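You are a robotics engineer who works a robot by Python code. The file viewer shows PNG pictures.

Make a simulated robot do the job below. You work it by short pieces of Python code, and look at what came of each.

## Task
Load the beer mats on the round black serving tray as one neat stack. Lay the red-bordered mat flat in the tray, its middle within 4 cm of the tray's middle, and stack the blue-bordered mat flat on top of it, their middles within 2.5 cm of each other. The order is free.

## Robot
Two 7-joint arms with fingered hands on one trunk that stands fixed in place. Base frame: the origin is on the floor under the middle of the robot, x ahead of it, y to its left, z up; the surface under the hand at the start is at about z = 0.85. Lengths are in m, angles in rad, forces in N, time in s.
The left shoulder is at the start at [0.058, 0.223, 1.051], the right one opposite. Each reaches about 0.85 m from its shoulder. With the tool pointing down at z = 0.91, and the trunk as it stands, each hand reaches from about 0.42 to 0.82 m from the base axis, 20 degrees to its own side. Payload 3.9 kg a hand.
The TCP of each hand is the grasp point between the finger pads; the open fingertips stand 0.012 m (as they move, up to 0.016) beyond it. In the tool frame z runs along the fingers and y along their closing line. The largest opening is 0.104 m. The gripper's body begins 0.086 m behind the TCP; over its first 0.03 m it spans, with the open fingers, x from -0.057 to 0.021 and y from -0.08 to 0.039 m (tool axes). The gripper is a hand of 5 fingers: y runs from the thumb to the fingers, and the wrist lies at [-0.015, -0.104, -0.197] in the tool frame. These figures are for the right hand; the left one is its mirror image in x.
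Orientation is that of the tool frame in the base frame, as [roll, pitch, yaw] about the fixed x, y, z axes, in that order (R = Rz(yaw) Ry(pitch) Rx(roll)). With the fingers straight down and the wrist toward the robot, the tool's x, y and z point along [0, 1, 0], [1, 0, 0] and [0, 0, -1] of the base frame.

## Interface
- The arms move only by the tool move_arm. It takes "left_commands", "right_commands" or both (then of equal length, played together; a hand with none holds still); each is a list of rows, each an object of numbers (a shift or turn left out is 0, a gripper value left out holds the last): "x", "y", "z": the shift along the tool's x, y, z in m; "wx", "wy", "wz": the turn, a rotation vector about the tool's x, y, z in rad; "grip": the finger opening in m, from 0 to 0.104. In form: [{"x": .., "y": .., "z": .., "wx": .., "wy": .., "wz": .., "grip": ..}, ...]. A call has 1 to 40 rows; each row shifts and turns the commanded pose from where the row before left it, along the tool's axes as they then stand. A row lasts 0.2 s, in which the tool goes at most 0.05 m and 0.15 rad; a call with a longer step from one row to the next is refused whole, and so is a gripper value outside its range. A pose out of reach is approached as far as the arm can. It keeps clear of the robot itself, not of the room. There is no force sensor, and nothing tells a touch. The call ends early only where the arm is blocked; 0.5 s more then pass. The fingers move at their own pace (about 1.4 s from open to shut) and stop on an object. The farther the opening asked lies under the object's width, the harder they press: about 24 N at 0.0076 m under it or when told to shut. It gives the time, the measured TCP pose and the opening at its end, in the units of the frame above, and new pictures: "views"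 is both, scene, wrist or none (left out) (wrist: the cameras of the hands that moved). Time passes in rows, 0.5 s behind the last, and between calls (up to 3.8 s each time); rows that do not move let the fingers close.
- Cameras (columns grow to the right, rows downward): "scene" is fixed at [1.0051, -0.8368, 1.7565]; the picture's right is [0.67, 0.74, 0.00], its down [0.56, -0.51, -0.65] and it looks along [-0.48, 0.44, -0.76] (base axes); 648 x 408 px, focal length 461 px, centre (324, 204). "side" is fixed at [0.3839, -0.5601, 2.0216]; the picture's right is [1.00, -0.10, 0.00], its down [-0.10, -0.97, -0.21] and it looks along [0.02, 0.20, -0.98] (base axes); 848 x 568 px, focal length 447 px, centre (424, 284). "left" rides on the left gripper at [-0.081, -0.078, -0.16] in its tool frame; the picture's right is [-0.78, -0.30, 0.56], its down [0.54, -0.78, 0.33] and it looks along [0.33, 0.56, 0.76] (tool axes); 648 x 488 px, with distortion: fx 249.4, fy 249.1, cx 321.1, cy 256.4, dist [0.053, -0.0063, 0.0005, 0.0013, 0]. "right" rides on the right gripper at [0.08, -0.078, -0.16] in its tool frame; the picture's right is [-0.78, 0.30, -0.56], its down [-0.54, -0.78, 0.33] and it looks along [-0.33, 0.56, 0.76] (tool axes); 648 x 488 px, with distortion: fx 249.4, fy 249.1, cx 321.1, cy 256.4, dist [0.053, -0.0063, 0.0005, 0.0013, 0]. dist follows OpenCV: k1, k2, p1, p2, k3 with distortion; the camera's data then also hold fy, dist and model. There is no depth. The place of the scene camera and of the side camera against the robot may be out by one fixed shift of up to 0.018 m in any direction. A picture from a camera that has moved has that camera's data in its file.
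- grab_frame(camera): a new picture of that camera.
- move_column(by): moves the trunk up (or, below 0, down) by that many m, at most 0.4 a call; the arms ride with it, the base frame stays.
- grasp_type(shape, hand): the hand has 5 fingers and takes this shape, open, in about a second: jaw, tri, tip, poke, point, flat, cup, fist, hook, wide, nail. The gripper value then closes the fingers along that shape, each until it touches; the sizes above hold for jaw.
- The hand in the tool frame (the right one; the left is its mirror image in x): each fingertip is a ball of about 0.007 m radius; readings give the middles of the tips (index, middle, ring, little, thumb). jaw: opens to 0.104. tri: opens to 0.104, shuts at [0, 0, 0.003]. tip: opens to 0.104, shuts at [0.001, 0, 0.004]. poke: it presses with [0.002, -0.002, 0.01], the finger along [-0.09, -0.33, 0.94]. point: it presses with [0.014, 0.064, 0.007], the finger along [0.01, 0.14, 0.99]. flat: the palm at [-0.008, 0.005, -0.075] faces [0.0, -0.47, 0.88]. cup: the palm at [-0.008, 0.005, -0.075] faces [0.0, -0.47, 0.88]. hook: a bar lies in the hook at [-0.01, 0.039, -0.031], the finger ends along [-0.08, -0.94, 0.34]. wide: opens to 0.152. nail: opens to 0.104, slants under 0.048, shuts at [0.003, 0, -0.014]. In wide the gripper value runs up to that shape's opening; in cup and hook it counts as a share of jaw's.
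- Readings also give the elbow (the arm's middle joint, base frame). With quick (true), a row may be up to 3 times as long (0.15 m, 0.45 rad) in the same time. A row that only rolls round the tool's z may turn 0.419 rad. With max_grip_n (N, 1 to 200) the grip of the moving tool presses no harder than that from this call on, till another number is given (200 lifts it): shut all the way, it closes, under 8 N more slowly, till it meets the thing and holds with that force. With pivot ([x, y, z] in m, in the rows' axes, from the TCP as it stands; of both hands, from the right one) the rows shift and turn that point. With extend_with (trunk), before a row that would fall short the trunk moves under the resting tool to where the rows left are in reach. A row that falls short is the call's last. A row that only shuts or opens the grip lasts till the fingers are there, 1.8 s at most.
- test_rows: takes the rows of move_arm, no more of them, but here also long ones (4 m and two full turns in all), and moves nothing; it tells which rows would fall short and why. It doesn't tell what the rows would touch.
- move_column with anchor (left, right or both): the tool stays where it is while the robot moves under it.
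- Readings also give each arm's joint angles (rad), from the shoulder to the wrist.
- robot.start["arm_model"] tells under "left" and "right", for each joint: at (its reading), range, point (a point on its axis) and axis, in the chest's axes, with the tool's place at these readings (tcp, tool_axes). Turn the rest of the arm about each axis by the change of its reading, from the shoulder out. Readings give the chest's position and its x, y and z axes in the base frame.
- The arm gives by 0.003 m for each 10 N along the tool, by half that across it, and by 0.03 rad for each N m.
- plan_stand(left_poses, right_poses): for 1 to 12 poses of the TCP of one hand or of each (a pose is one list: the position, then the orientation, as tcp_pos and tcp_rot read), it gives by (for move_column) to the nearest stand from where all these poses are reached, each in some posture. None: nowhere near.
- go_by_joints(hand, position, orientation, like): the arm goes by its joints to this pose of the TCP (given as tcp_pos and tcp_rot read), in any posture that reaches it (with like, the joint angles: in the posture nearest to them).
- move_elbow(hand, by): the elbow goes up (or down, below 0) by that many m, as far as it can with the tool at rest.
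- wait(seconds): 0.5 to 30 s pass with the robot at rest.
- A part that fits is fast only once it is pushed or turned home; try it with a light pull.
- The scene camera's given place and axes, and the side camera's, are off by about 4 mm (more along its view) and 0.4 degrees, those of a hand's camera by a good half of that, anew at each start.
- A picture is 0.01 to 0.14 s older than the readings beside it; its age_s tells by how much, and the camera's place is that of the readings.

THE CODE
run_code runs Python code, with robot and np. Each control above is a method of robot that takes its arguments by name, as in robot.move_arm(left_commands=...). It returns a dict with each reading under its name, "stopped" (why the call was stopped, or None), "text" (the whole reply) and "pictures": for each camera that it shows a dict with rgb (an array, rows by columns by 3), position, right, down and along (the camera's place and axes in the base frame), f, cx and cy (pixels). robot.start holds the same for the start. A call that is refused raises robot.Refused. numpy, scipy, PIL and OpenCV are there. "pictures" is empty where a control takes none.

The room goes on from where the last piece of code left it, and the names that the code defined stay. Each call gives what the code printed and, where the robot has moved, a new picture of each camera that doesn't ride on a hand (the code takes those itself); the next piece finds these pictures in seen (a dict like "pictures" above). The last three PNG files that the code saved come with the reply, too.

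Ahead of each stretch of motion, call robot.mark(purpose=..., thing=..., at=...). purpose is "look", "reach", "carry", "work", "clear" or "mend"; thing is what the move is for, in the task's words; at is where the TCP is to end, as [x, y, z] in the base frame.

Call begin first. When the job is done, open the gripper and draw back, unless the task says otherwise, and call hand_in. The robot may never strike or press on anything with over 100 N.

Request:
begin()

```text
The code runs in /workdir/runs/start0.
time_s: 0.0
left_tcp_pos: [0.5645, 0.0563, 1.093]
left_tcp_rot: [-3.14, 0.0, 1.573]
left_width: 0.1034
left_shape: jaw
left_fingertips: [[-0.0062, 0.0581, 0.0027], [0.0111, 0.0591, 0.004], [0.0277, 0.0601, -0.0004], [0.0434, 0.0572, -0.0186], [-0.0007, -0.0595, 0.0018]]
left_joint angles: [1.916, 0.3, -1.025, 1.491, 1.068, -1.89, 0.984]
left_elbow: [0.3717, 0.3031, 1.1161]
right_tcp_pos: [0.5002, -0.3354, 1.0866]
right_tcp_rot: [-3.14, 0.001, 1.57]
right_width: 0.1037
right_shape: jaw
right_fingertips: [[0.0065, 0.0578, 0.003], [-0.0112, 0.0583, 0.0039], [-0.0277, 0.0586, -0.0004], [-0.0437, 0.0566, -0.0195], [-0.0001, -0.0594, 0.0022]]
right_joint angles: [1.726, 1.005, -0.726, 1.777, -1.859, 1.887, -2.56]
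right_elbow: [0.2451, -0.4918, 1.0629]
trunk travel left (down, up): [-0.175, 0.216]
chest position: [0.0208, -0.0009, 1.0565]
chest axes: [[0.9857, 0.0004, -0.1688], [-0.0002, 1.0, 0.0013], [0.1688, -0.0013, 0.9857]]
at 0 s; pictures: scene, side
```

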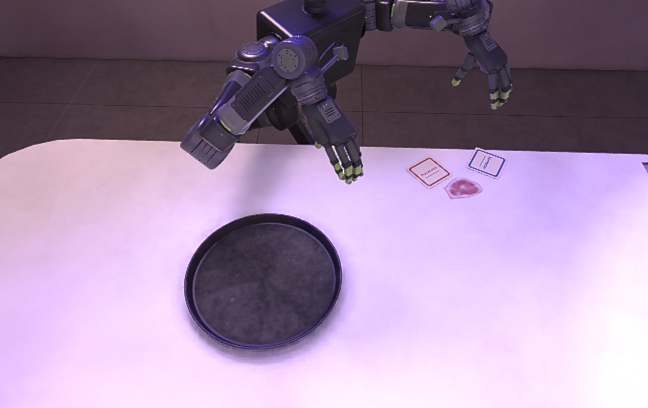

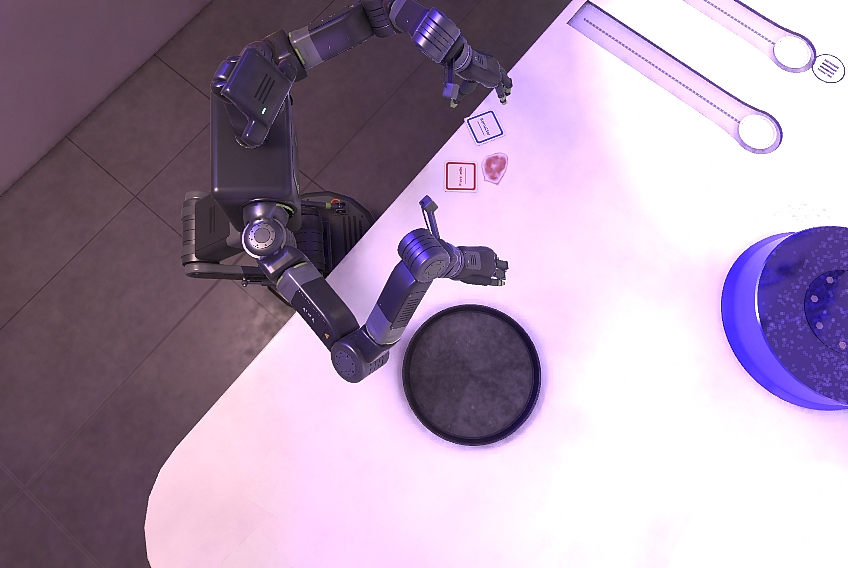

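```python
import json
from PIL import Image
print(robot.start.keys())
print({k:v for k,v in robot.start.items() if k not in ('pictures',)})
P={}
for c in ['scene','side','left','right']:
    r=robot.grab_frame(camera=c)
    print(r.keys() if c=='scene' else '', r['pictures'].keys())
    P[c]=r['pictures'][c]
    print({k:v for k,v in P[c].items() if k!='rgb'})
    Image.fromarray(P[c]['rgb']).save(f'/tmp/{c}0.png')
Image.fromarray(P['side']['rgb'][90:220,420:540]).resize((960,1040),Image.LANCZOS).save('a.png')
Image.fromarray(P['scene']['rgb'][130:215,390:530]).resize((1120,680),Image.LANCZOS).save('b.png')
Image.fromarray(np.hstack([P['left']['rgb'],P['right']['rgb']])).save('c.png')
```

```text
dict_keys(['stopped', 'text', 'time_s', 'left_tcp_pos', 'left_tcp_rot', 'left_width', 'left_shape', 'left_fingertips', 'left_joint angles', 'left_elbow', 'right_tcp_pos', 'right_tcp_rot', 'right_width', 'right_shape', 'right_fingertips', 'right_joint angles', 'right_elbow', 'trunk travel left (down, up)', 'chest position', 'chest axes', 'pictures', 'arm_model'])
{'stopped': None, 'text': 'time_s: 0.0\nleft_tcp_pos: [0.5645, 0.0563, 1.093]\nleft_tcp_rot: [-3.14, 0.0, 1.573]\nleft_width: 0.1034\nleft_shape: jaw\nleft_fingertips: [[-0.0062, 0.0581, 0.0027], [0.0111, 0.0591, 0.004], [0.0277, 0.0601, -0.0004], [0.0434, 0.0572, -0.0186], [-0.0007, -0.0595, 0.0018]]\nleft_joint angles: [1.916, 0.3, -1.025, 1.491, 1.068, -1.89, 0.984]\nleft_elbow: [0.3717, 0.3031, 1.1161]\nright_tcp_pos: [0.5002, -0.3354, 1.0866]\nright_tcp_rot: [-3.14, 0.001, 1.57]\nright_width: 0.1037\nright_shape: jaw\nright_fingertips: [[0.0065, 0.0578, 0.003], [-0.0112, 0.0583, 0.0039], [-0.0277, 0.0586, -0.0004], [-0.0437, 0.0566, -0.0195], [-0.0001, -0.0594, 0.0022]]\nright_joint angles: [1.726, 1.005, -0.726, 1.777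, -1.859, 1.887, -2.56]\nright_elbow: [0.2451, -0.4918, 1.0629]\ntrunk travel left (down, up): [-0.175, 0.216]\nchest position: [0.0208, -0.0009, 1.0565]\nchest axes: [[0.9857, 0.0004, -0.1688], [-0.0002, 1.0, 0.0013], [0.1688, -0.0013, 0.9857]]', 'time_s': 0.0, 'left_tcp_pos': [0.5645, 0.0563, 1.093], 'left_tcp_rot': [-3.14, 0.0, 1.573], 'left_width': 0.1034, 'left_shape': 'jaw', 'left_fingertips': [[-0.0062, 0.0581, 0.0027], [0.0111, 0.0591, 0.004], [0.0277, 0.0601, -0.0004], [0.0434, 0.0572, -0.0186], [-0.0007, -0.0595, 0.0018]], 'left_joint angles': [1.916, 0.3, -1.025, 1.491, 1.068, -1.89, 0.984], 'left_elbow': [0.3717, 0.3031, 1.1161], 'right_tcp_pos': [0.5002, -0.3354, 1.0866], 'right_tcp_rot': [-3.14, 0.001, 1.57], 'right_width': 0.1037, 'right_shape': 'jaw', 'right_fingertips': [[0.0065, 0.0578, 0.003], [-0.0112, 0.0583, 0.0039], [-0.0277, 0.0586, -0.0004], [-0.0437, 0.0566, -0.0195], [-0.0001, -0.0594, 0.0022]], 'right_joint angles': [1.726, 1.005, -0.726, 1.777, -1.859, 1.887, -2.56], 'right_elbow': [0.2451, -0.4918, 1.0629], 'trunk travel left (down, up)': [-0.175, 0.216], 'chest position': [0.0208, -0.0009, 1.0565], 'chest axes': [[0.9857, 0.0004, -0.1688], [-0.0002, 1.0, 0.0013], [0.1688, -0.0013, 0.9857]], 'arm_model': {'left': {'at': [1.91707, 0.30055, -1.02521, 1.48999, 1.06814, -1.88967, 0.98402], 'range': [[-1.15192, 2.96706], [-0.40143, 2.56563], [-2.56563, 2.56563], [0.03491, 2.51327], [-2.86234, 2.86234], [-2.00713, 2.00713], [-3.00197, 3.00197]], 'point': [[0.0375, 0.1549, 0.0001], [0.0376, 0.2245, 0.0], [0.1258, 0.2536, 0.0321], [0.3329, 0.3052, 0.1183], [0.3635, 0.236, 0.1819], [0.3908, 0.0738, 0.3051], [0.4309, 0.0737, 0.2675]], 'axis': [[-0.0002, -1.0, 0.0013], [-0.3415, 0.0013, 0.9399], [-0.8978, -0.2963, -0.3258], [0.4362, -0.4967, -0.7503],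 [-0.1327, 0.7892, -0.5996], [-0.5698, -0.5557, -0.6054], [-0.7286, 0.0008, 0.685]], 'slides': [False, False, False, False, False, False, False], 'tcp': [0.5272, 0.0585, 0.1285], 'tool_axes': [[-0.0011, 1.0, -0.0023], [0.9855, 0.0015, 0.1696], [0.1696, -0.002, -0.9855]]}, 'right': {'at': [1.72631, 1.00444, -0.72676, 1.77727, -1.8593, 1.88618, -2.5611], 'range': [[-1.15192, 2.96706], [-0.40143, 2.56563], [-2.56563, 2.56563], [0.03491, 2.51327], [-2.86234, 2.86234], [-2.00713, 2.00713], [-3.00197, 3.00197]], 'point': [[0.0375, -0.1521, 0.0005], [0.0375, -0.2216, 0.0006], [0.0895, -0.3046, 0.009], [0.2197, -0.491, 0.0451], [0.2627, -0.4554, 0.1267], [0.3282, -0.3479, 0.2893], [0.3683, -0.348, 0.2516]], 'axis': [[-0.0002, -1.0, 0.0013], [0.1572, -0.0013, -0.9876], [0.5296, -0.8439, 0.0854], [-0.7273, -0.4, 0.5576], [0.3186, 0.5228, 0.7906], [-0.3758, 0.8354, -0.401], [0.7284, -0.0012, -0.6851]], 'slides': [False, False, False, False, False, False, False], 'tcp': [0.4646, -0.3332, 0.1126], 'tool_axes': [[-0.0001, 1.0, -0.0019], [0.9855, 0.0004, 0.1694], [0.1694, -0.0018, -0.9855]]}}}
dict_keys(['stopped', 'text', 'taken', 'pictures']) dict_keys(['scene'])
{'position': array([ 1.0051, -0.8368,  1.7565]), 'right': array([0.6706, 0.7418, 0.    ]), 'down': array([ 0.5628, -0.5089, -0.6514]), 'along': array([-0.4832,  0.4368, -0.7588]), 'f': 461.3, 'cx': 324.0, 'cy': 204.0, 'age_s': 0.08}
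 dict_keys(['side'])
{'position': array([ 0.3839, -0.5601,  2.0216]), 'right': array([ 0.9952, -0.0975,  0.    ]), 'down': array([-0.0954, -0.974 , -0.2053]), 'along': array([ 0.02  ,  0.2043, -0.9787]), 'f': 447.1, 'cx': 424.0, 'cy': 284.0, 'age_s': 0.083}
 dict_keys(['left'])
{'position': array([ 0.4859, -0.0245,  1.2517]), 'right': array([-0.2947, -0.7767, -0.5566]), 'down': array([-0.7782,  0.5331, -0.332 ]), 'along': array([ 0.5546,  0.3354, -0.7615]), 'f': 249.4, 'cx': 321.1, 'cy': 256.4, 'fy': 249.1, 'dist': array([ 0.053 , -0.0063,  0.0005,  0.0013,  0.    ]), 'model': 'radial', 'age_s': 0.018}
 dict_keys(['right'])
{'position': array([ 0.423 , -0.2561,  1.2457]), 'right': array([ 0.297 , -0.7761,  0.5562]), 'down': array([-0.7764, -0.5354, -0.3324]), 'along': array([ 0.5558, -0.3331, -0.7616]), 'f': 249.4, 'cx': 321.1, 'cy': 256.4, 'fy': 249.1, 'dist': array([ 0.053 , -0.0063,  0.0005,  0.0013,  0.    ]), 'model': 'radial', 'age_s': 0.032}
at 0 s; pictures: a.png, b.png, c.png
```

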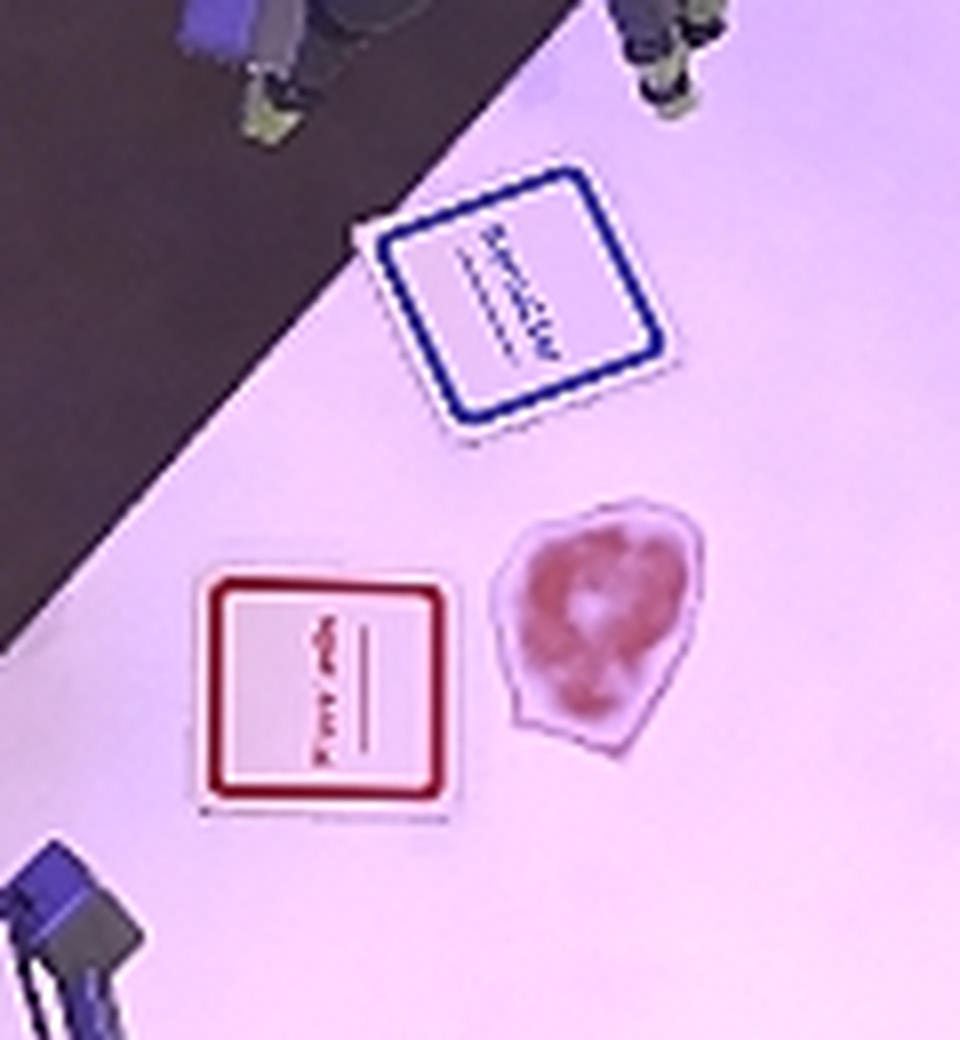

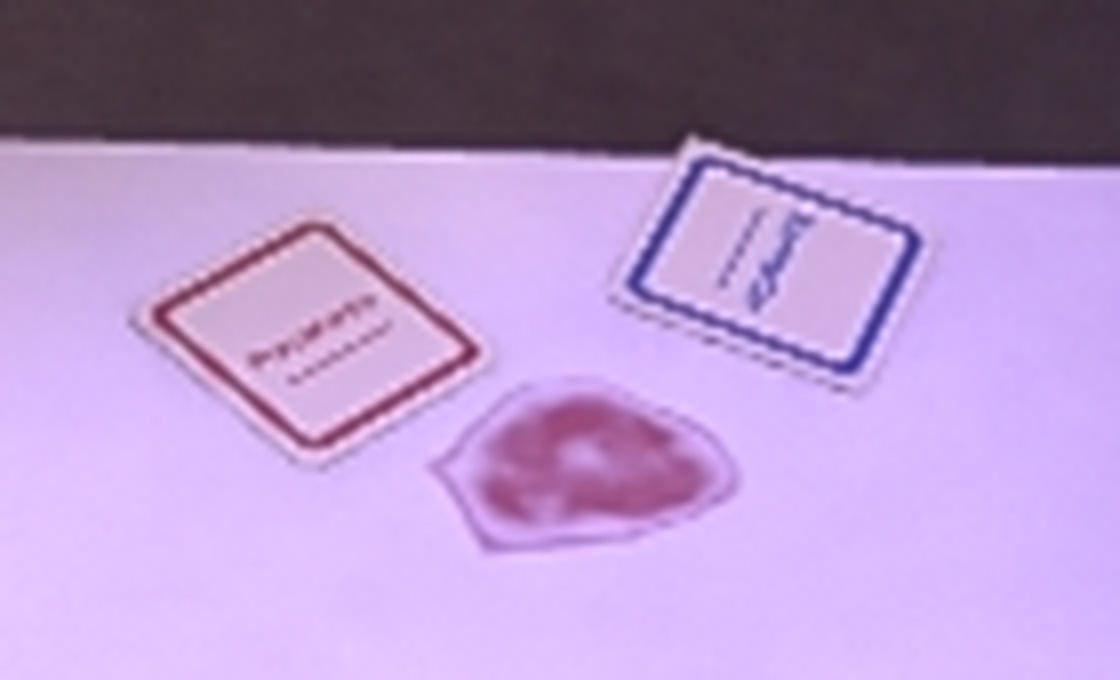

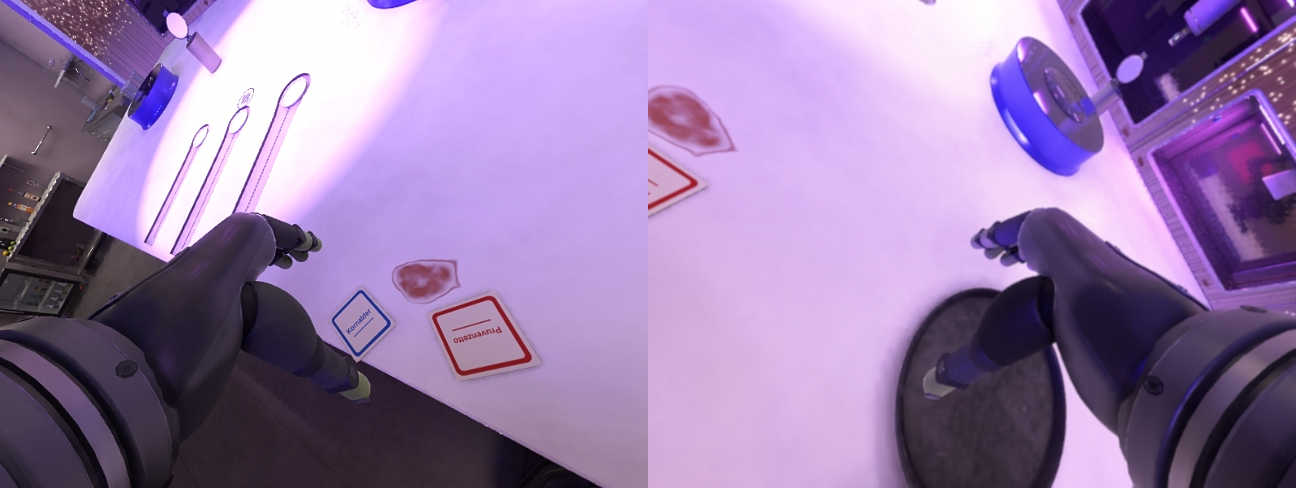

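```python
import cv2
from scipy.spatial.transform import Rotation as Rot
from scipy.optimize import least_squares
def ray(p,uv):
    uv=np.array(uv,float).reshape(-1,2)
    if 'dist' in p:
        K=np.array([[p['f'],0,p['cx']],[0,p['fy'],p['cy']],[0,0,1]])
        n=cv2.undistortPoints(uv.reshape(-1,1,2),K,np.array(p['dist'])).reshape(-1,2)
    else:
        n=(uv-[p['cx'],p['cy']])/p['f']
    d=n[:,:1]*p['right']+n[:,1:]*p['down']+p['along']
    return d/np.linalg.norm(d,axis=1,keepdims=True)
def onz(p,uv,z):
    d=ray(p,uv); t=(z-p['position'][2])/d[:,2]
    return p['position']+d*t[:,None]
def proj(p,X):
    X=np.array(X,float).reshape(-1,3)-p['position']
    c=np.stack([X@p['right'],X@p['down'],X@p['along']],1)
    if 'dist' in p:
        K=np.array([[p['f'],0,p['cx']],[0,p['fy'],p['cy']],[0,0,1]])
        return cv2.projectPoints(c,np.zeros(3),np.zeros(3),K,np.array(p['dist']))[0].reshape(-1,2)
    return c[:,:2]/c[:,2:]*p['f']+[p['cx'],p['cy']]
def rect(p,z,x0,x1,y0,y1,res):
    xs=np.arange(x0,x1,res); ys=np.arange(y1,y0,-res)
    X,Y=np.meshgrid(xs,ys)
    uv=proj(p,np.stack([X.ravel(),Y.ravel(),np.full(X.size,z)],1)).reshape(*X.shape,2).astype(np.float32)
    return cv2.remap(p['rgb'],uv[...,0],uv[...,1],cv2.INTER_CUBIC)
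def avg(c,n=6):
    ps=[robot.grab_frame(camera=c)['pictures'][c] for i in range(n)]
    p=dict(ps[0]); p['rgb']=np.mean([q['rgb'].astype(float) for q in ps],0).round().astype(np.uint8); return p
ims=[rect(P[c],0.85,0.35,0.75,-0.17,0.23,0.0008) for c in ['scene','side','left','right']]
Image.fromarray(np.vstack([np.hstack(ims[:2]),np.hstack(ims[2:])])).save('a.png')
Image.fromarray(P['left']['rgb'][240:400,310:560]).resize((1500,960),Image.BICUBIC).save('b.png')
ims=[rect(P[c],0.85,0.2,0.75,-0.85,-0.3,0.001) for c in ['scene','side','right']]
Image.fromarray(np.hstack(ims)).save('c.png')
```

```text
at 0 s; pictures: a.png, b.png, c.png
```

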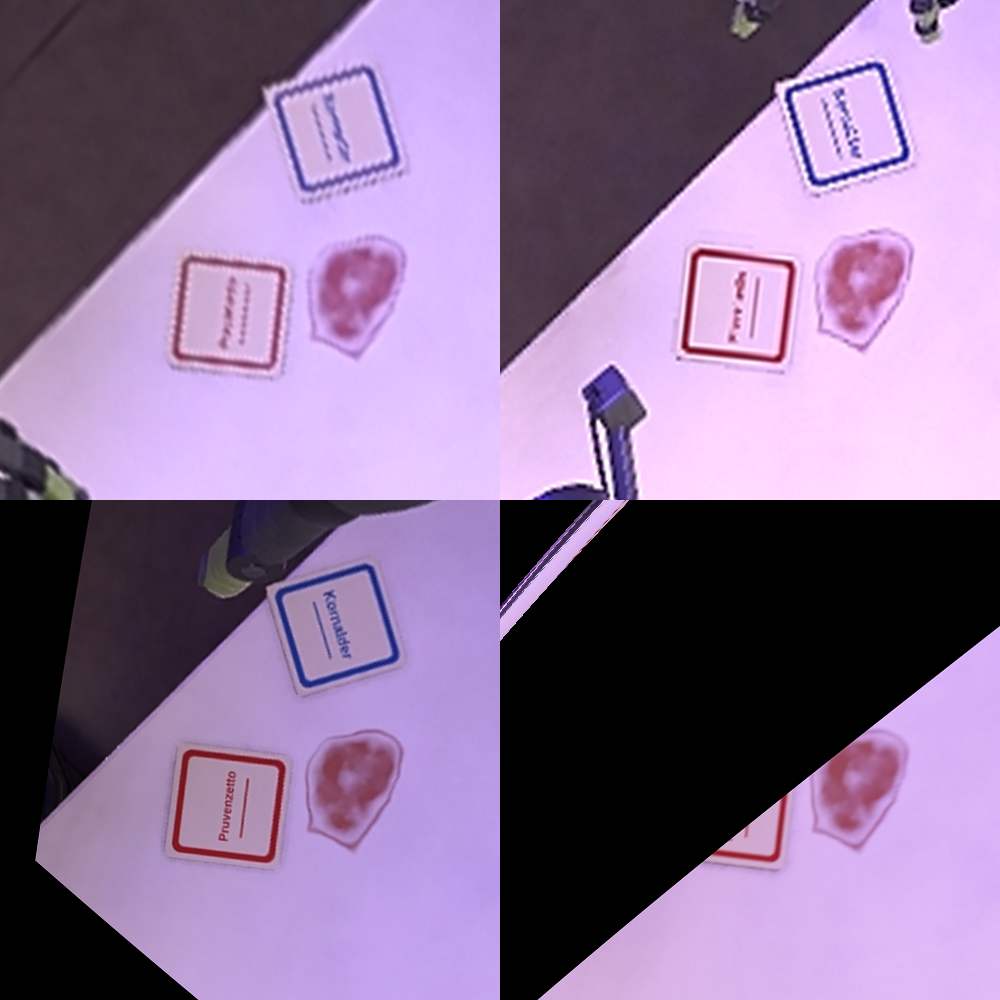

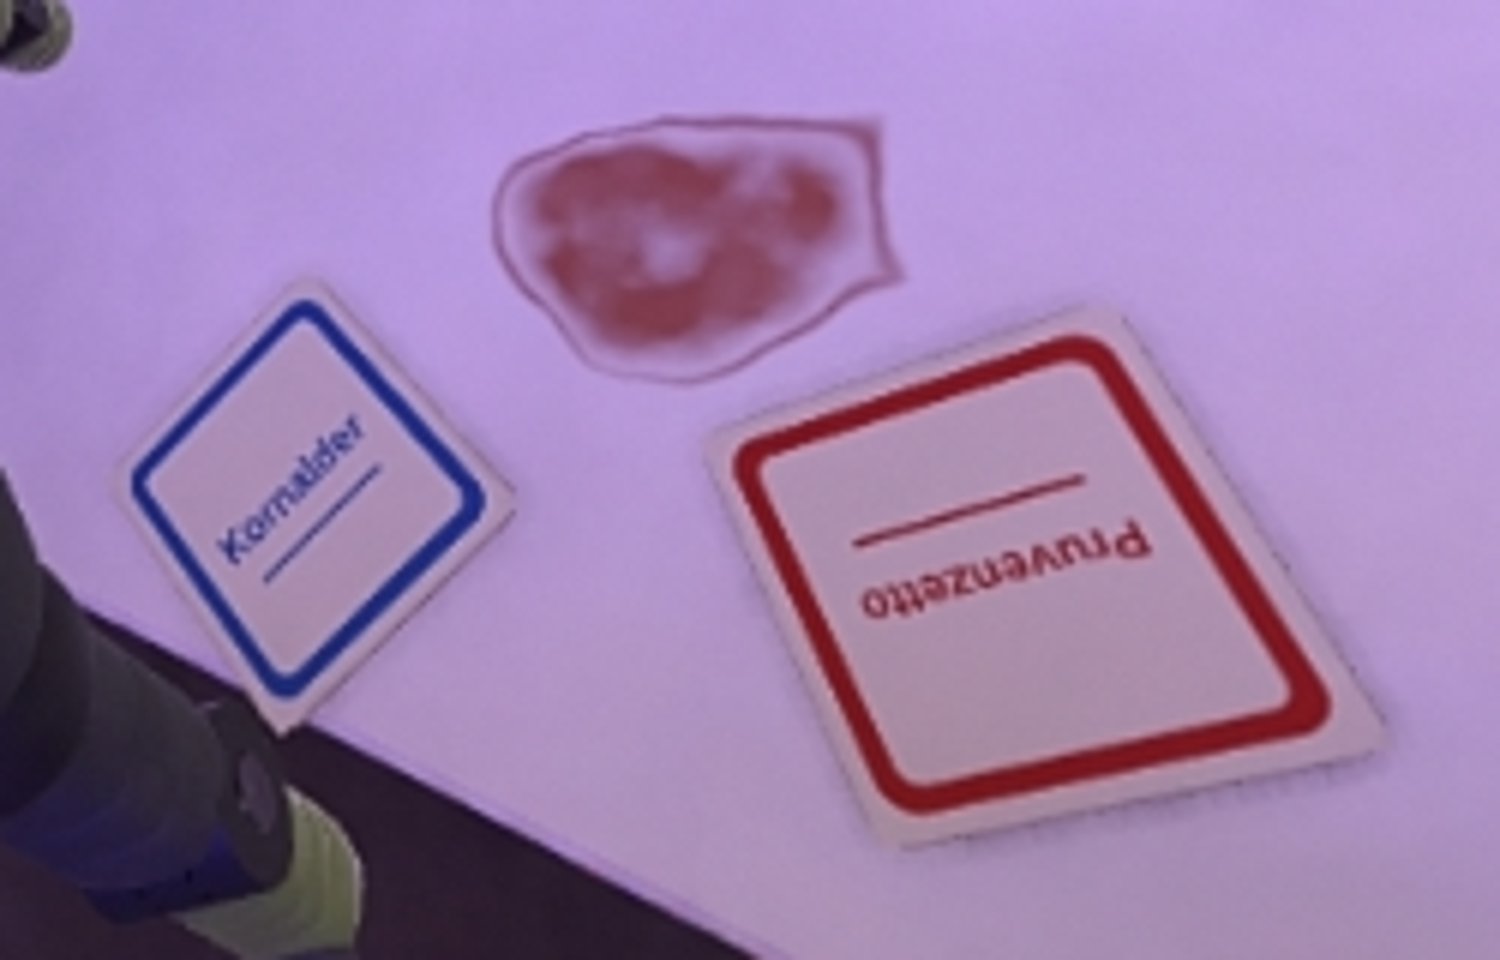

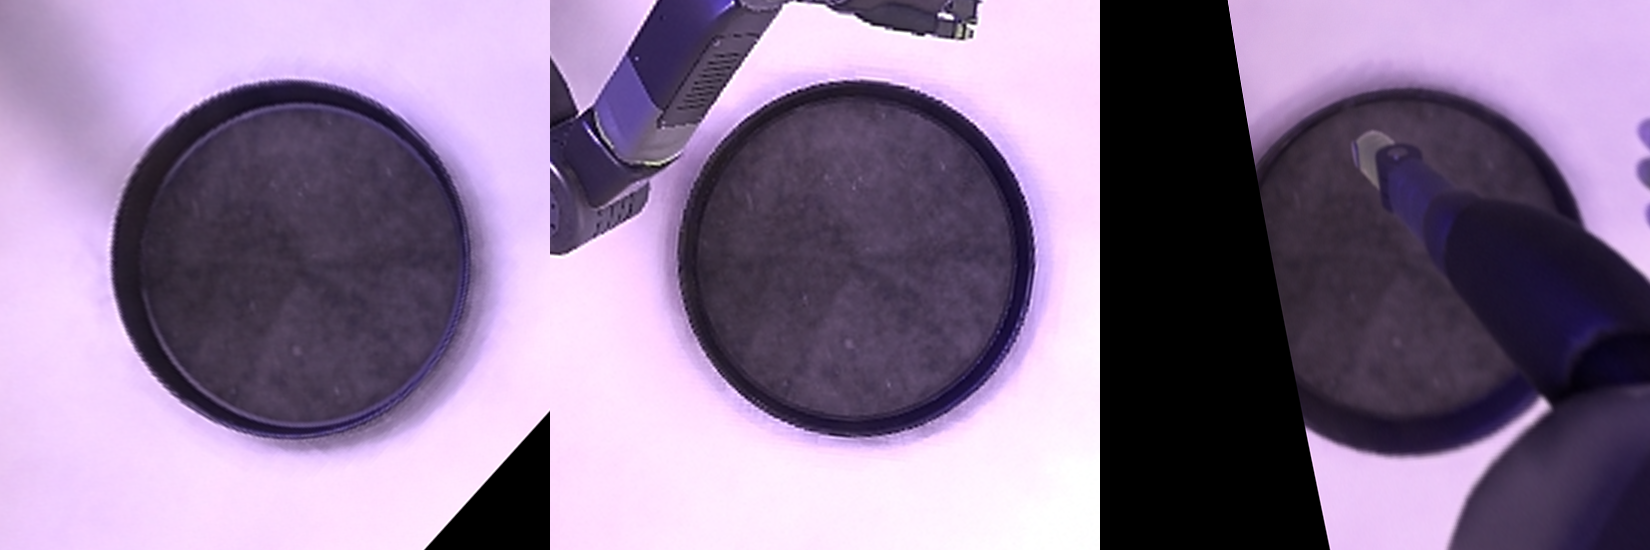

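```python
A={c:avg(c,4) for c in ['scene','side','left','right']}
from scipy.ndimage import map_coordinates, gaussian_filter
def sample(p,X,fn):
    uv=proj(p,X); im=fn(p['rgb'].astype(float))
    return map_coordinates(im,[uv[:,1],uv[:,0]],order=1,mode='nearest')
redness=lambda I:(I[...,0]-I[...,1])/(I.sum(-1)+1)
blueness=lambda I:(I[...,2]-I[...,0])/(I.sum(-1)+1)
green=lambda I:I[...,1]
def fit_mat(p,c,ang,z,h=0.0395,rng=0.006,verbose=True,mask=None):
    c=np.array(c,float)
    for it in range(3):
        pts=[];ks=[]
        for k in range(4):
            a=ang+k*np.pi/2; n=np.array([np.cos(a),np.sin(a)]); t=np.array([-n[1],n[0]])
            for s in np.linspace(-0.03,0.03,21):
                r=np.linspace(h-rng,h+rng,49)
                X=np.c_[c+s*t+r[:,None]*n,np.full(len(r),z)]
                v=sample(p,X,green)
                base=min(v[:4].mean(),v[-4:].mean())
                w=np.clip(base-v-0.3*(base-v.min()),0,None)
                if base-v.min()<25: continue
                rr=(w*r).sum()/w.sum(); pts.append(c+s*t+rr*n); ks.append(k)
        pts=np.array(pts);ks=np.array(ks)
        def f(x):
            a=x[2]+ks*np.pi/2
            return (pts[:,0]-x[0])*np.cos(a)+(pts[:,1]-x[1])*np.sin(a)-x[3]
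        s=least_squares(f,[*c,ang,h],loss='soft_l1',f_scale=0.0004)
        c=s.x[:2];ang=s.x[2];h=s.x[3]
    if verbose: print('c',c.round(4),'ang',round(np.degrees(ang),1),'h',round(h,4),'n',np.bincount(ks,minlength=4),'rms',round(np.std(s.fun),5))
    return c,ang,h
def fit_edge(p,z,ss,rng=0.015,off=0.409):
    n=np.array([1,-1])/2**.5;t=np.array([1,1])/2**.5;pts=[]
    for s in ss:
        r=np.linspace(-rng,rng,121)+off/2**.5
        X=np.c_[s*t+r[:,None]*n,np.full(len(r),z)]
        v=sample(p,X,green); lo=v[:20].mean();hi=v[-20:].mean()
        if hi-lo<50: continue
        i=np.argmax(v>(lo+hi)/2); pts.append((s,r[i]))
    pts=np.array(pts)
    s=least_squares(lambda x:x[0]+x[1]*(pts[:,0]-0.4)-pts[:,1],[0.29,0],loss='soft_l1',f_scale=0.0004)
    print('edge n-offset at s=0.4',s.x[0].round(4),'slope deg',np.degrees(s.x[1]).round(2),len(pts),np.std(s.fun).round(5))
    return s.x
for c in ['left','side','scene']:
    print(c)
    o={'left':(0,0),'side':(0.008,-0.002),'scene':(0.001,-0.006)}[c]
    fit_mat(A[c],np.add((0.5332,-0.014),o),np.radians(-5.7),0.852)
    fit_mat(A[c],np.add((0.6204,0.1284),o),np.radians(15),0.852)
    fit_edge(A[c],0.85,np.linspace(0.31,0.47,30))
for z in [0.84,0.845,0.85,0.855,0.86]:
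    a=rect(A['left'],z,0.615,0.69,-0.06,0.02,0.0005)[...,1].astype(np.float32)
    b=rect(A['right'],z,0.625,0.68,-0.05,0.01,0.0005)[...,1].astype(np.float32)
    m=cv2.matchTemplate(a,b,cv2.TM_CCOEFF_NORMED);_,mx,_,l=cv2.minMaxLoc(m);print(z,(np.array(l)-20)*0.0005,round(mx,3))
Image.fromarray(A['right']['rgb'][190:420,250:480]).resize((1150,1150),Image.BICUBIC).save('a.png')
Image.fromarray(A['scene']['rgb'][10:200,290:530]).resize((1440,1140),Image.BICUBIC).save('b.png')
Image.fromarray(A['left']['rgb'][380:488,380:600]).resize((1540,756),Image.BICUBIC).save('c.png')
```

```text
left
c [ 0.5324 -0.0146] ang -7.0 h 0.0387 n [21 21 21 21] rms 5e-05
c [0.6188 0.129 ] ang 16.6 h 0.0387 n [21 21 21 21] rms 6e-05
edge n-offset at s=0.4 0.2908 slope deg 0.08 30 0.00015
side
c [ 0.5401 -0.0155] ang -6.9 h 0.0391 n [21 21 21 21] rms 0.00019
c [0.6269 0.1298] ang 16.6 h 0.0391 n [21 21 21 21] rms 0.0001
edge n-offset at s=0.4 0.296 slope deg -0.14 30 0.00022
scene
c [ 0.534  -0.0218] ang -6.6 h 0.0392 n [21 21 21 21] rms 0.00019
c [0.62   0.1248] ang 17.0 h 0.0393 n [21 21 21 21] rms 0.00039
edge n-offset at s=0.4 0.2963 slope deg -0.63 30 0.00047
0.84 [-0.006   0.0055] 0.996
0.845 [-0.005   0.0025] 0.996
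0.85 [-0.004  -0.0005] 0.995
0.855 [-0.0035 -0.003 ] 0.995
0.86 [-0.0025 -0.006 ] 0.995
at 0 s; pictures: a.png, b.png, c.png
```

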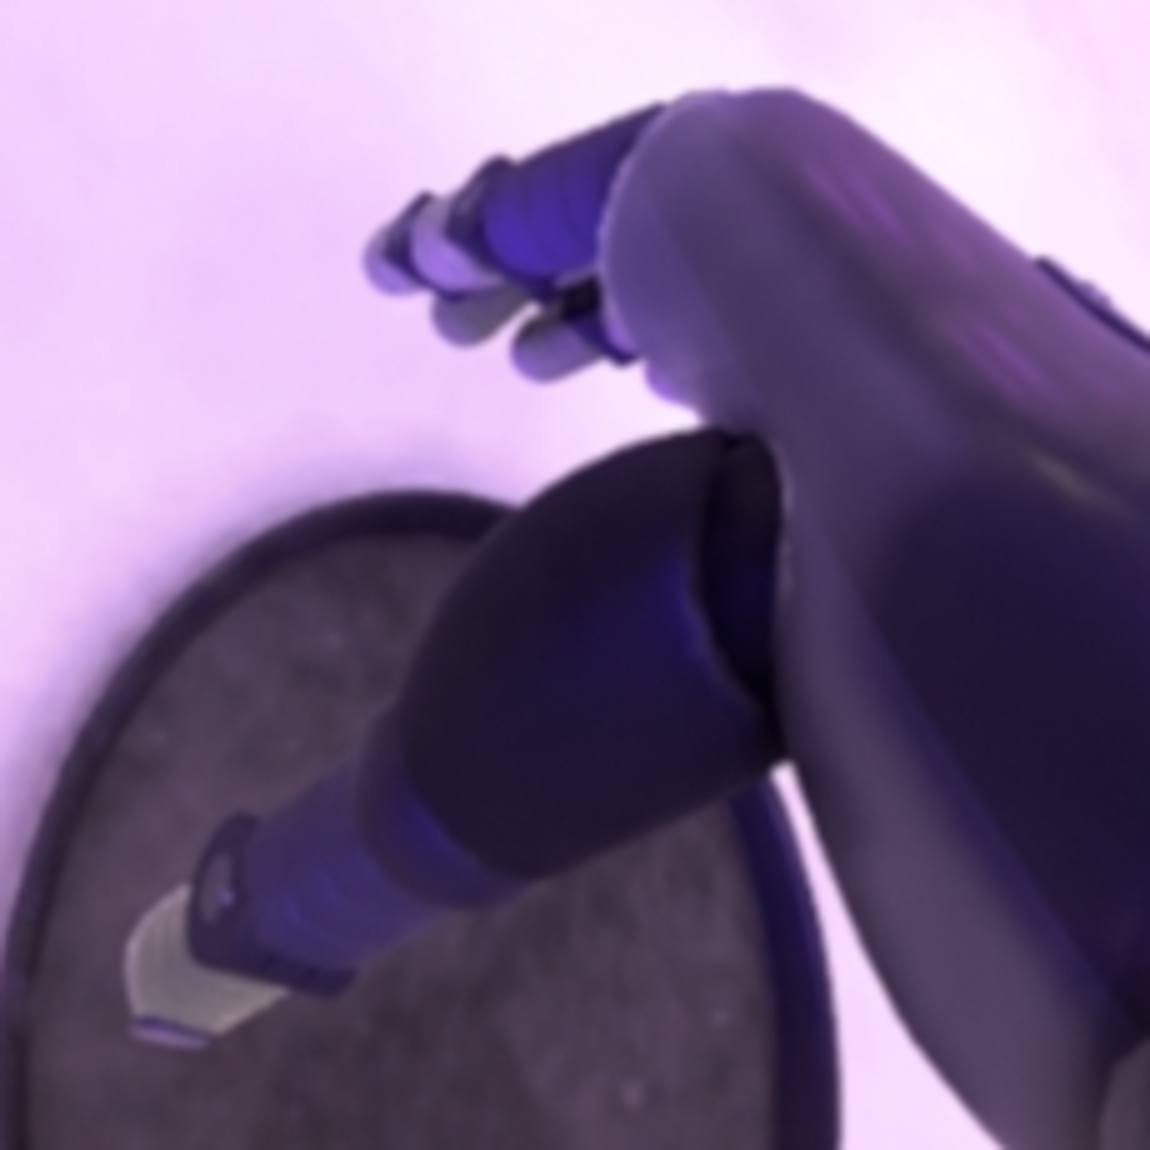

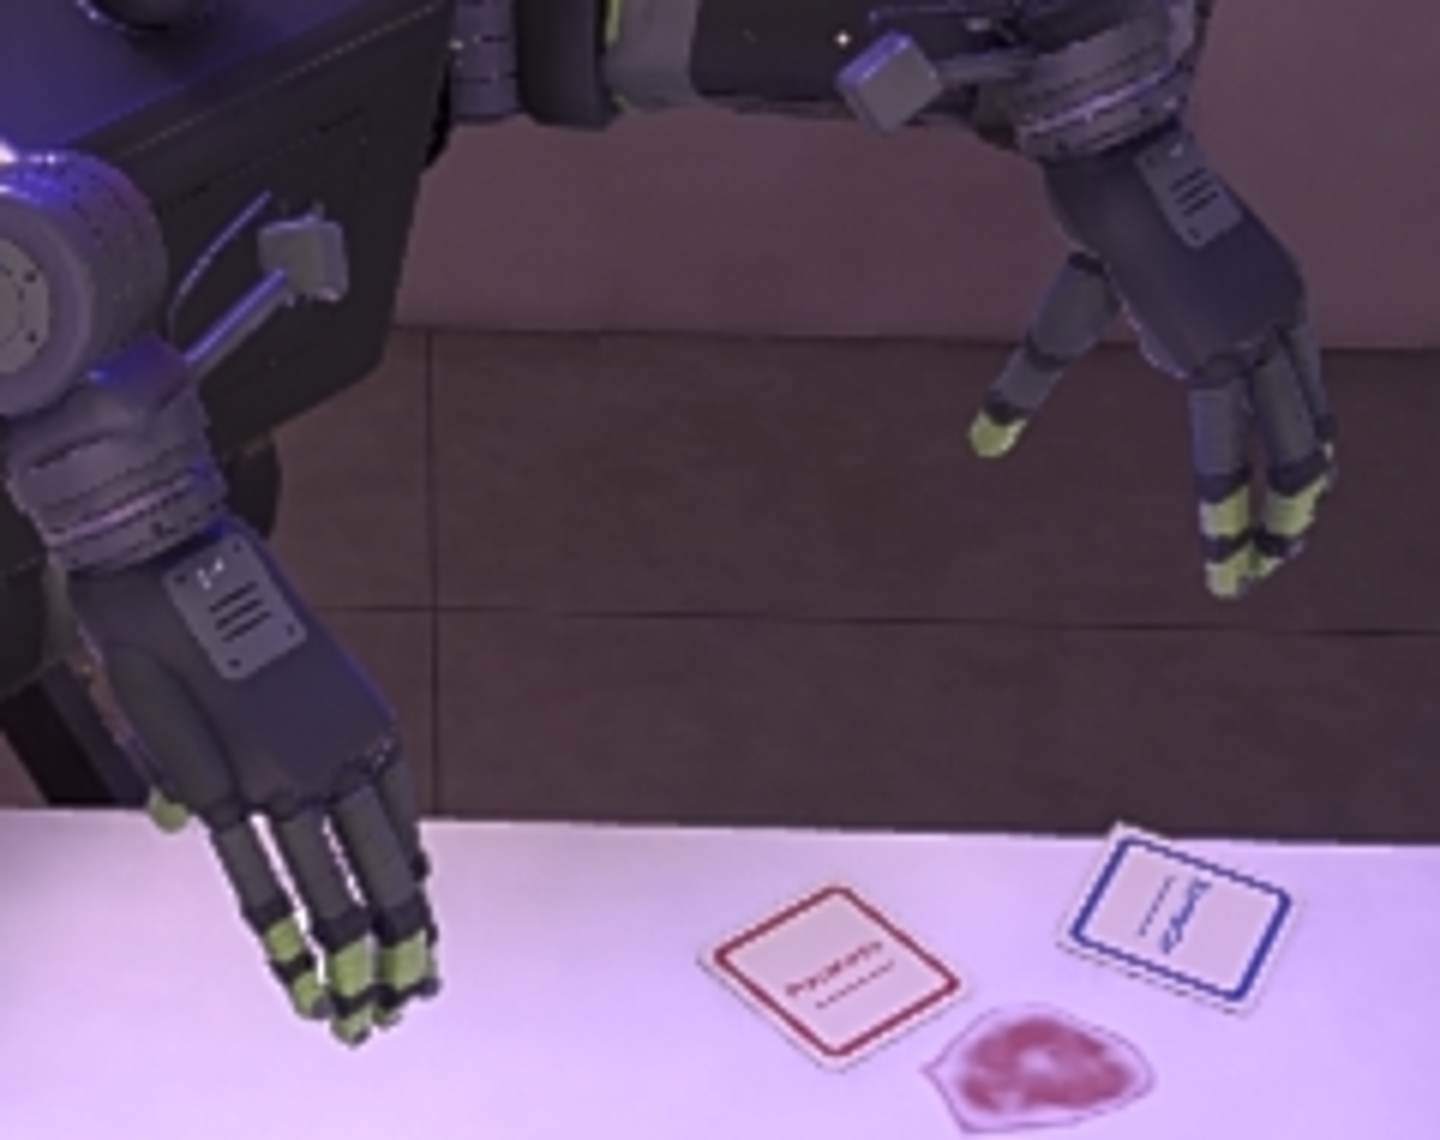

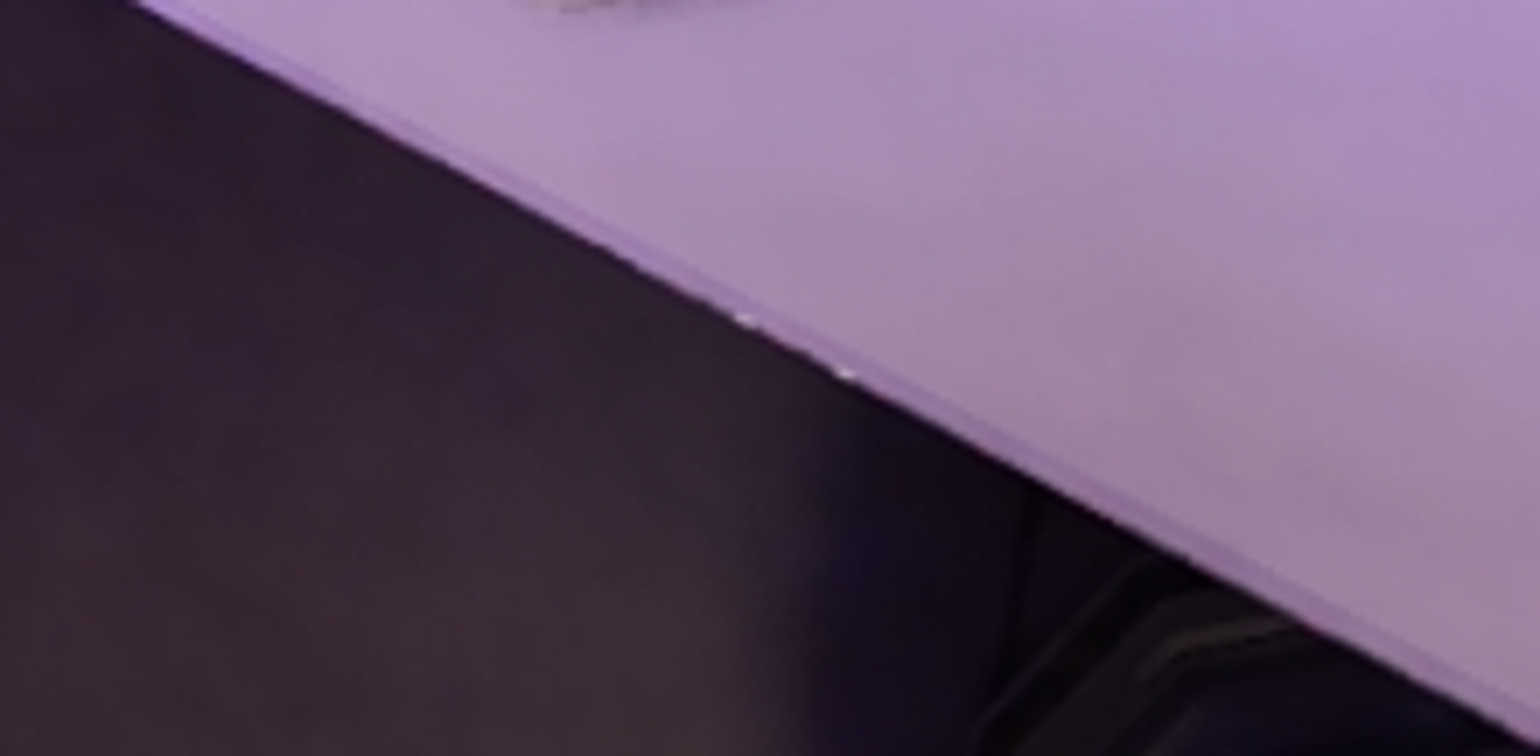

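```python
def RT(r,h='right'):
    return np.array(r[h+'_tcp_pos']),Rot.from_euler('xyz',r[h+'_tcp_rot']).as_matrix()
def tool_rect(p,r,h,x=0.0,res=0.0002,yr=(-0.09,0.09),zr=(-0.1,0.03)):
    t,R=RT(r,h)
    ys=np.arange(*yr,res);zs=np.arange(*zr,res);Y,Z=np.meshgrid(ys,zs)
    X=np.stack([np.full(Y.size,x),Y.ravel(),Z.ravel()],1)@R.T+t
    uv=proj(p,X).reshape(*Y.shape,2).astype(np.float32)
    im=cv2.remap(p['rgb'],uv[...,0],uv[...,1],cv2.INTER_CUBIC)
    for f in [r[h+'_fingertips'][i] for i in (0,4)]:
        cv2.circle(im,(int((f[1]-yr[0])/res),int((f[2]-zr[0])/res)),int(0.007/res),(0,255,0),1)
    return im
s=robot.start
Image.fromarray(np.vstack([tool_rect(A['right'],s,'right'),tool_rect(A['left'],s,'left')])).save('a.png')
# scene view of left hand
t,R=RT(s,'left')
p=dict(A['scene']); 
Image.fromarray(np.vstack([tool_rect(p,s,'left',zr=(-0.14,0.03)),])).save('b.png')
def Rdown(yawdeg):
    a=np.radians(yawdeg); y=np.array([np.cos(a),np.sin(a),0]); z=np.array([0,0,-1.]); return np.c_[np.cross(y,z),y,z]
def eul(R): return list(Rot.from_matrix(R).as_euler('xyz'))
def rows_from(p0,R0,poses):
    rows=[];p=np.array(p0,float);R=R0
    for q in poses:
        p1,R1=np.array(q[0],float),q[1]
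        d=R.T@(p1-p);w=Rot.from_matrix(R.T@R1).as_rotvec()
        row=dict(x=d[0],y=d[1],z=d[2],wx=w[0],wy=w[1],wz=w[2]); row={k:float(v) for k,v in row.items()}
        if len(q)>2 and q[2] is not None: row['grip']=float(q[2])
        rows.append(row);p,R=p1,R1
    return rows
t,R=RT(s)
for name,poses in {'a':[((0.53,-0.015,0.9),Rdown(-7)),((0.53,-0.015,0.86),Rdown(-7)),((0.45,0.0,0.86),Rdown(45)),((0.42,0.03,0.85),Rdown(45)),((0.45,-0.1,0.93),Rdown(45)),((0.5,-0.56,0.93),Rdown(0)),((0.5,-0.56,0.86),Rdown(0))]}.items():
    r=robot.test_rows(right_commands=rows_from(t,R,poses)); print(r)
```

```text
{'stopped': None, 'text': 'right hand would fall short: row 6, 7 (row 6: joint 7 at its end (1 is at the shoulder); short by 0.117 m and 0.192 rad; another posture of the arm reaches the last pose; with extend_with the robot looks for a place from which the rows are in reach)\nright fingertips at the last pose, as now bent (base frame): [[0.557, -0.553, 0.858], [0.558, -0.57, 0.857], [0.558, -0.587, 0.861], [0.556, -0.602, 0.88], [0.44, -0.56, 0.859]]', 'right hand would fall short': 'row 6, 7 (row 6: joint 7 at its end (1 is at the shoulder); short by 0.117 m and 0.192 rad; another posture of the arm reaches the last pose; with extend_with the robot looks for a place from which the rows are in reach)', 'right fingertips at the last pose, as now bent (base frame)': [[0.557, -0.553, 0.858], [0.558, -0.57, 0.857], [0.558, -0.587, 0.861], [0.556, -0.602, 0.88], [0.44, -0.56, 0.859]], 'pictures': {}}
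at 0 s; pictures: scene, side, a.png, b.png
```

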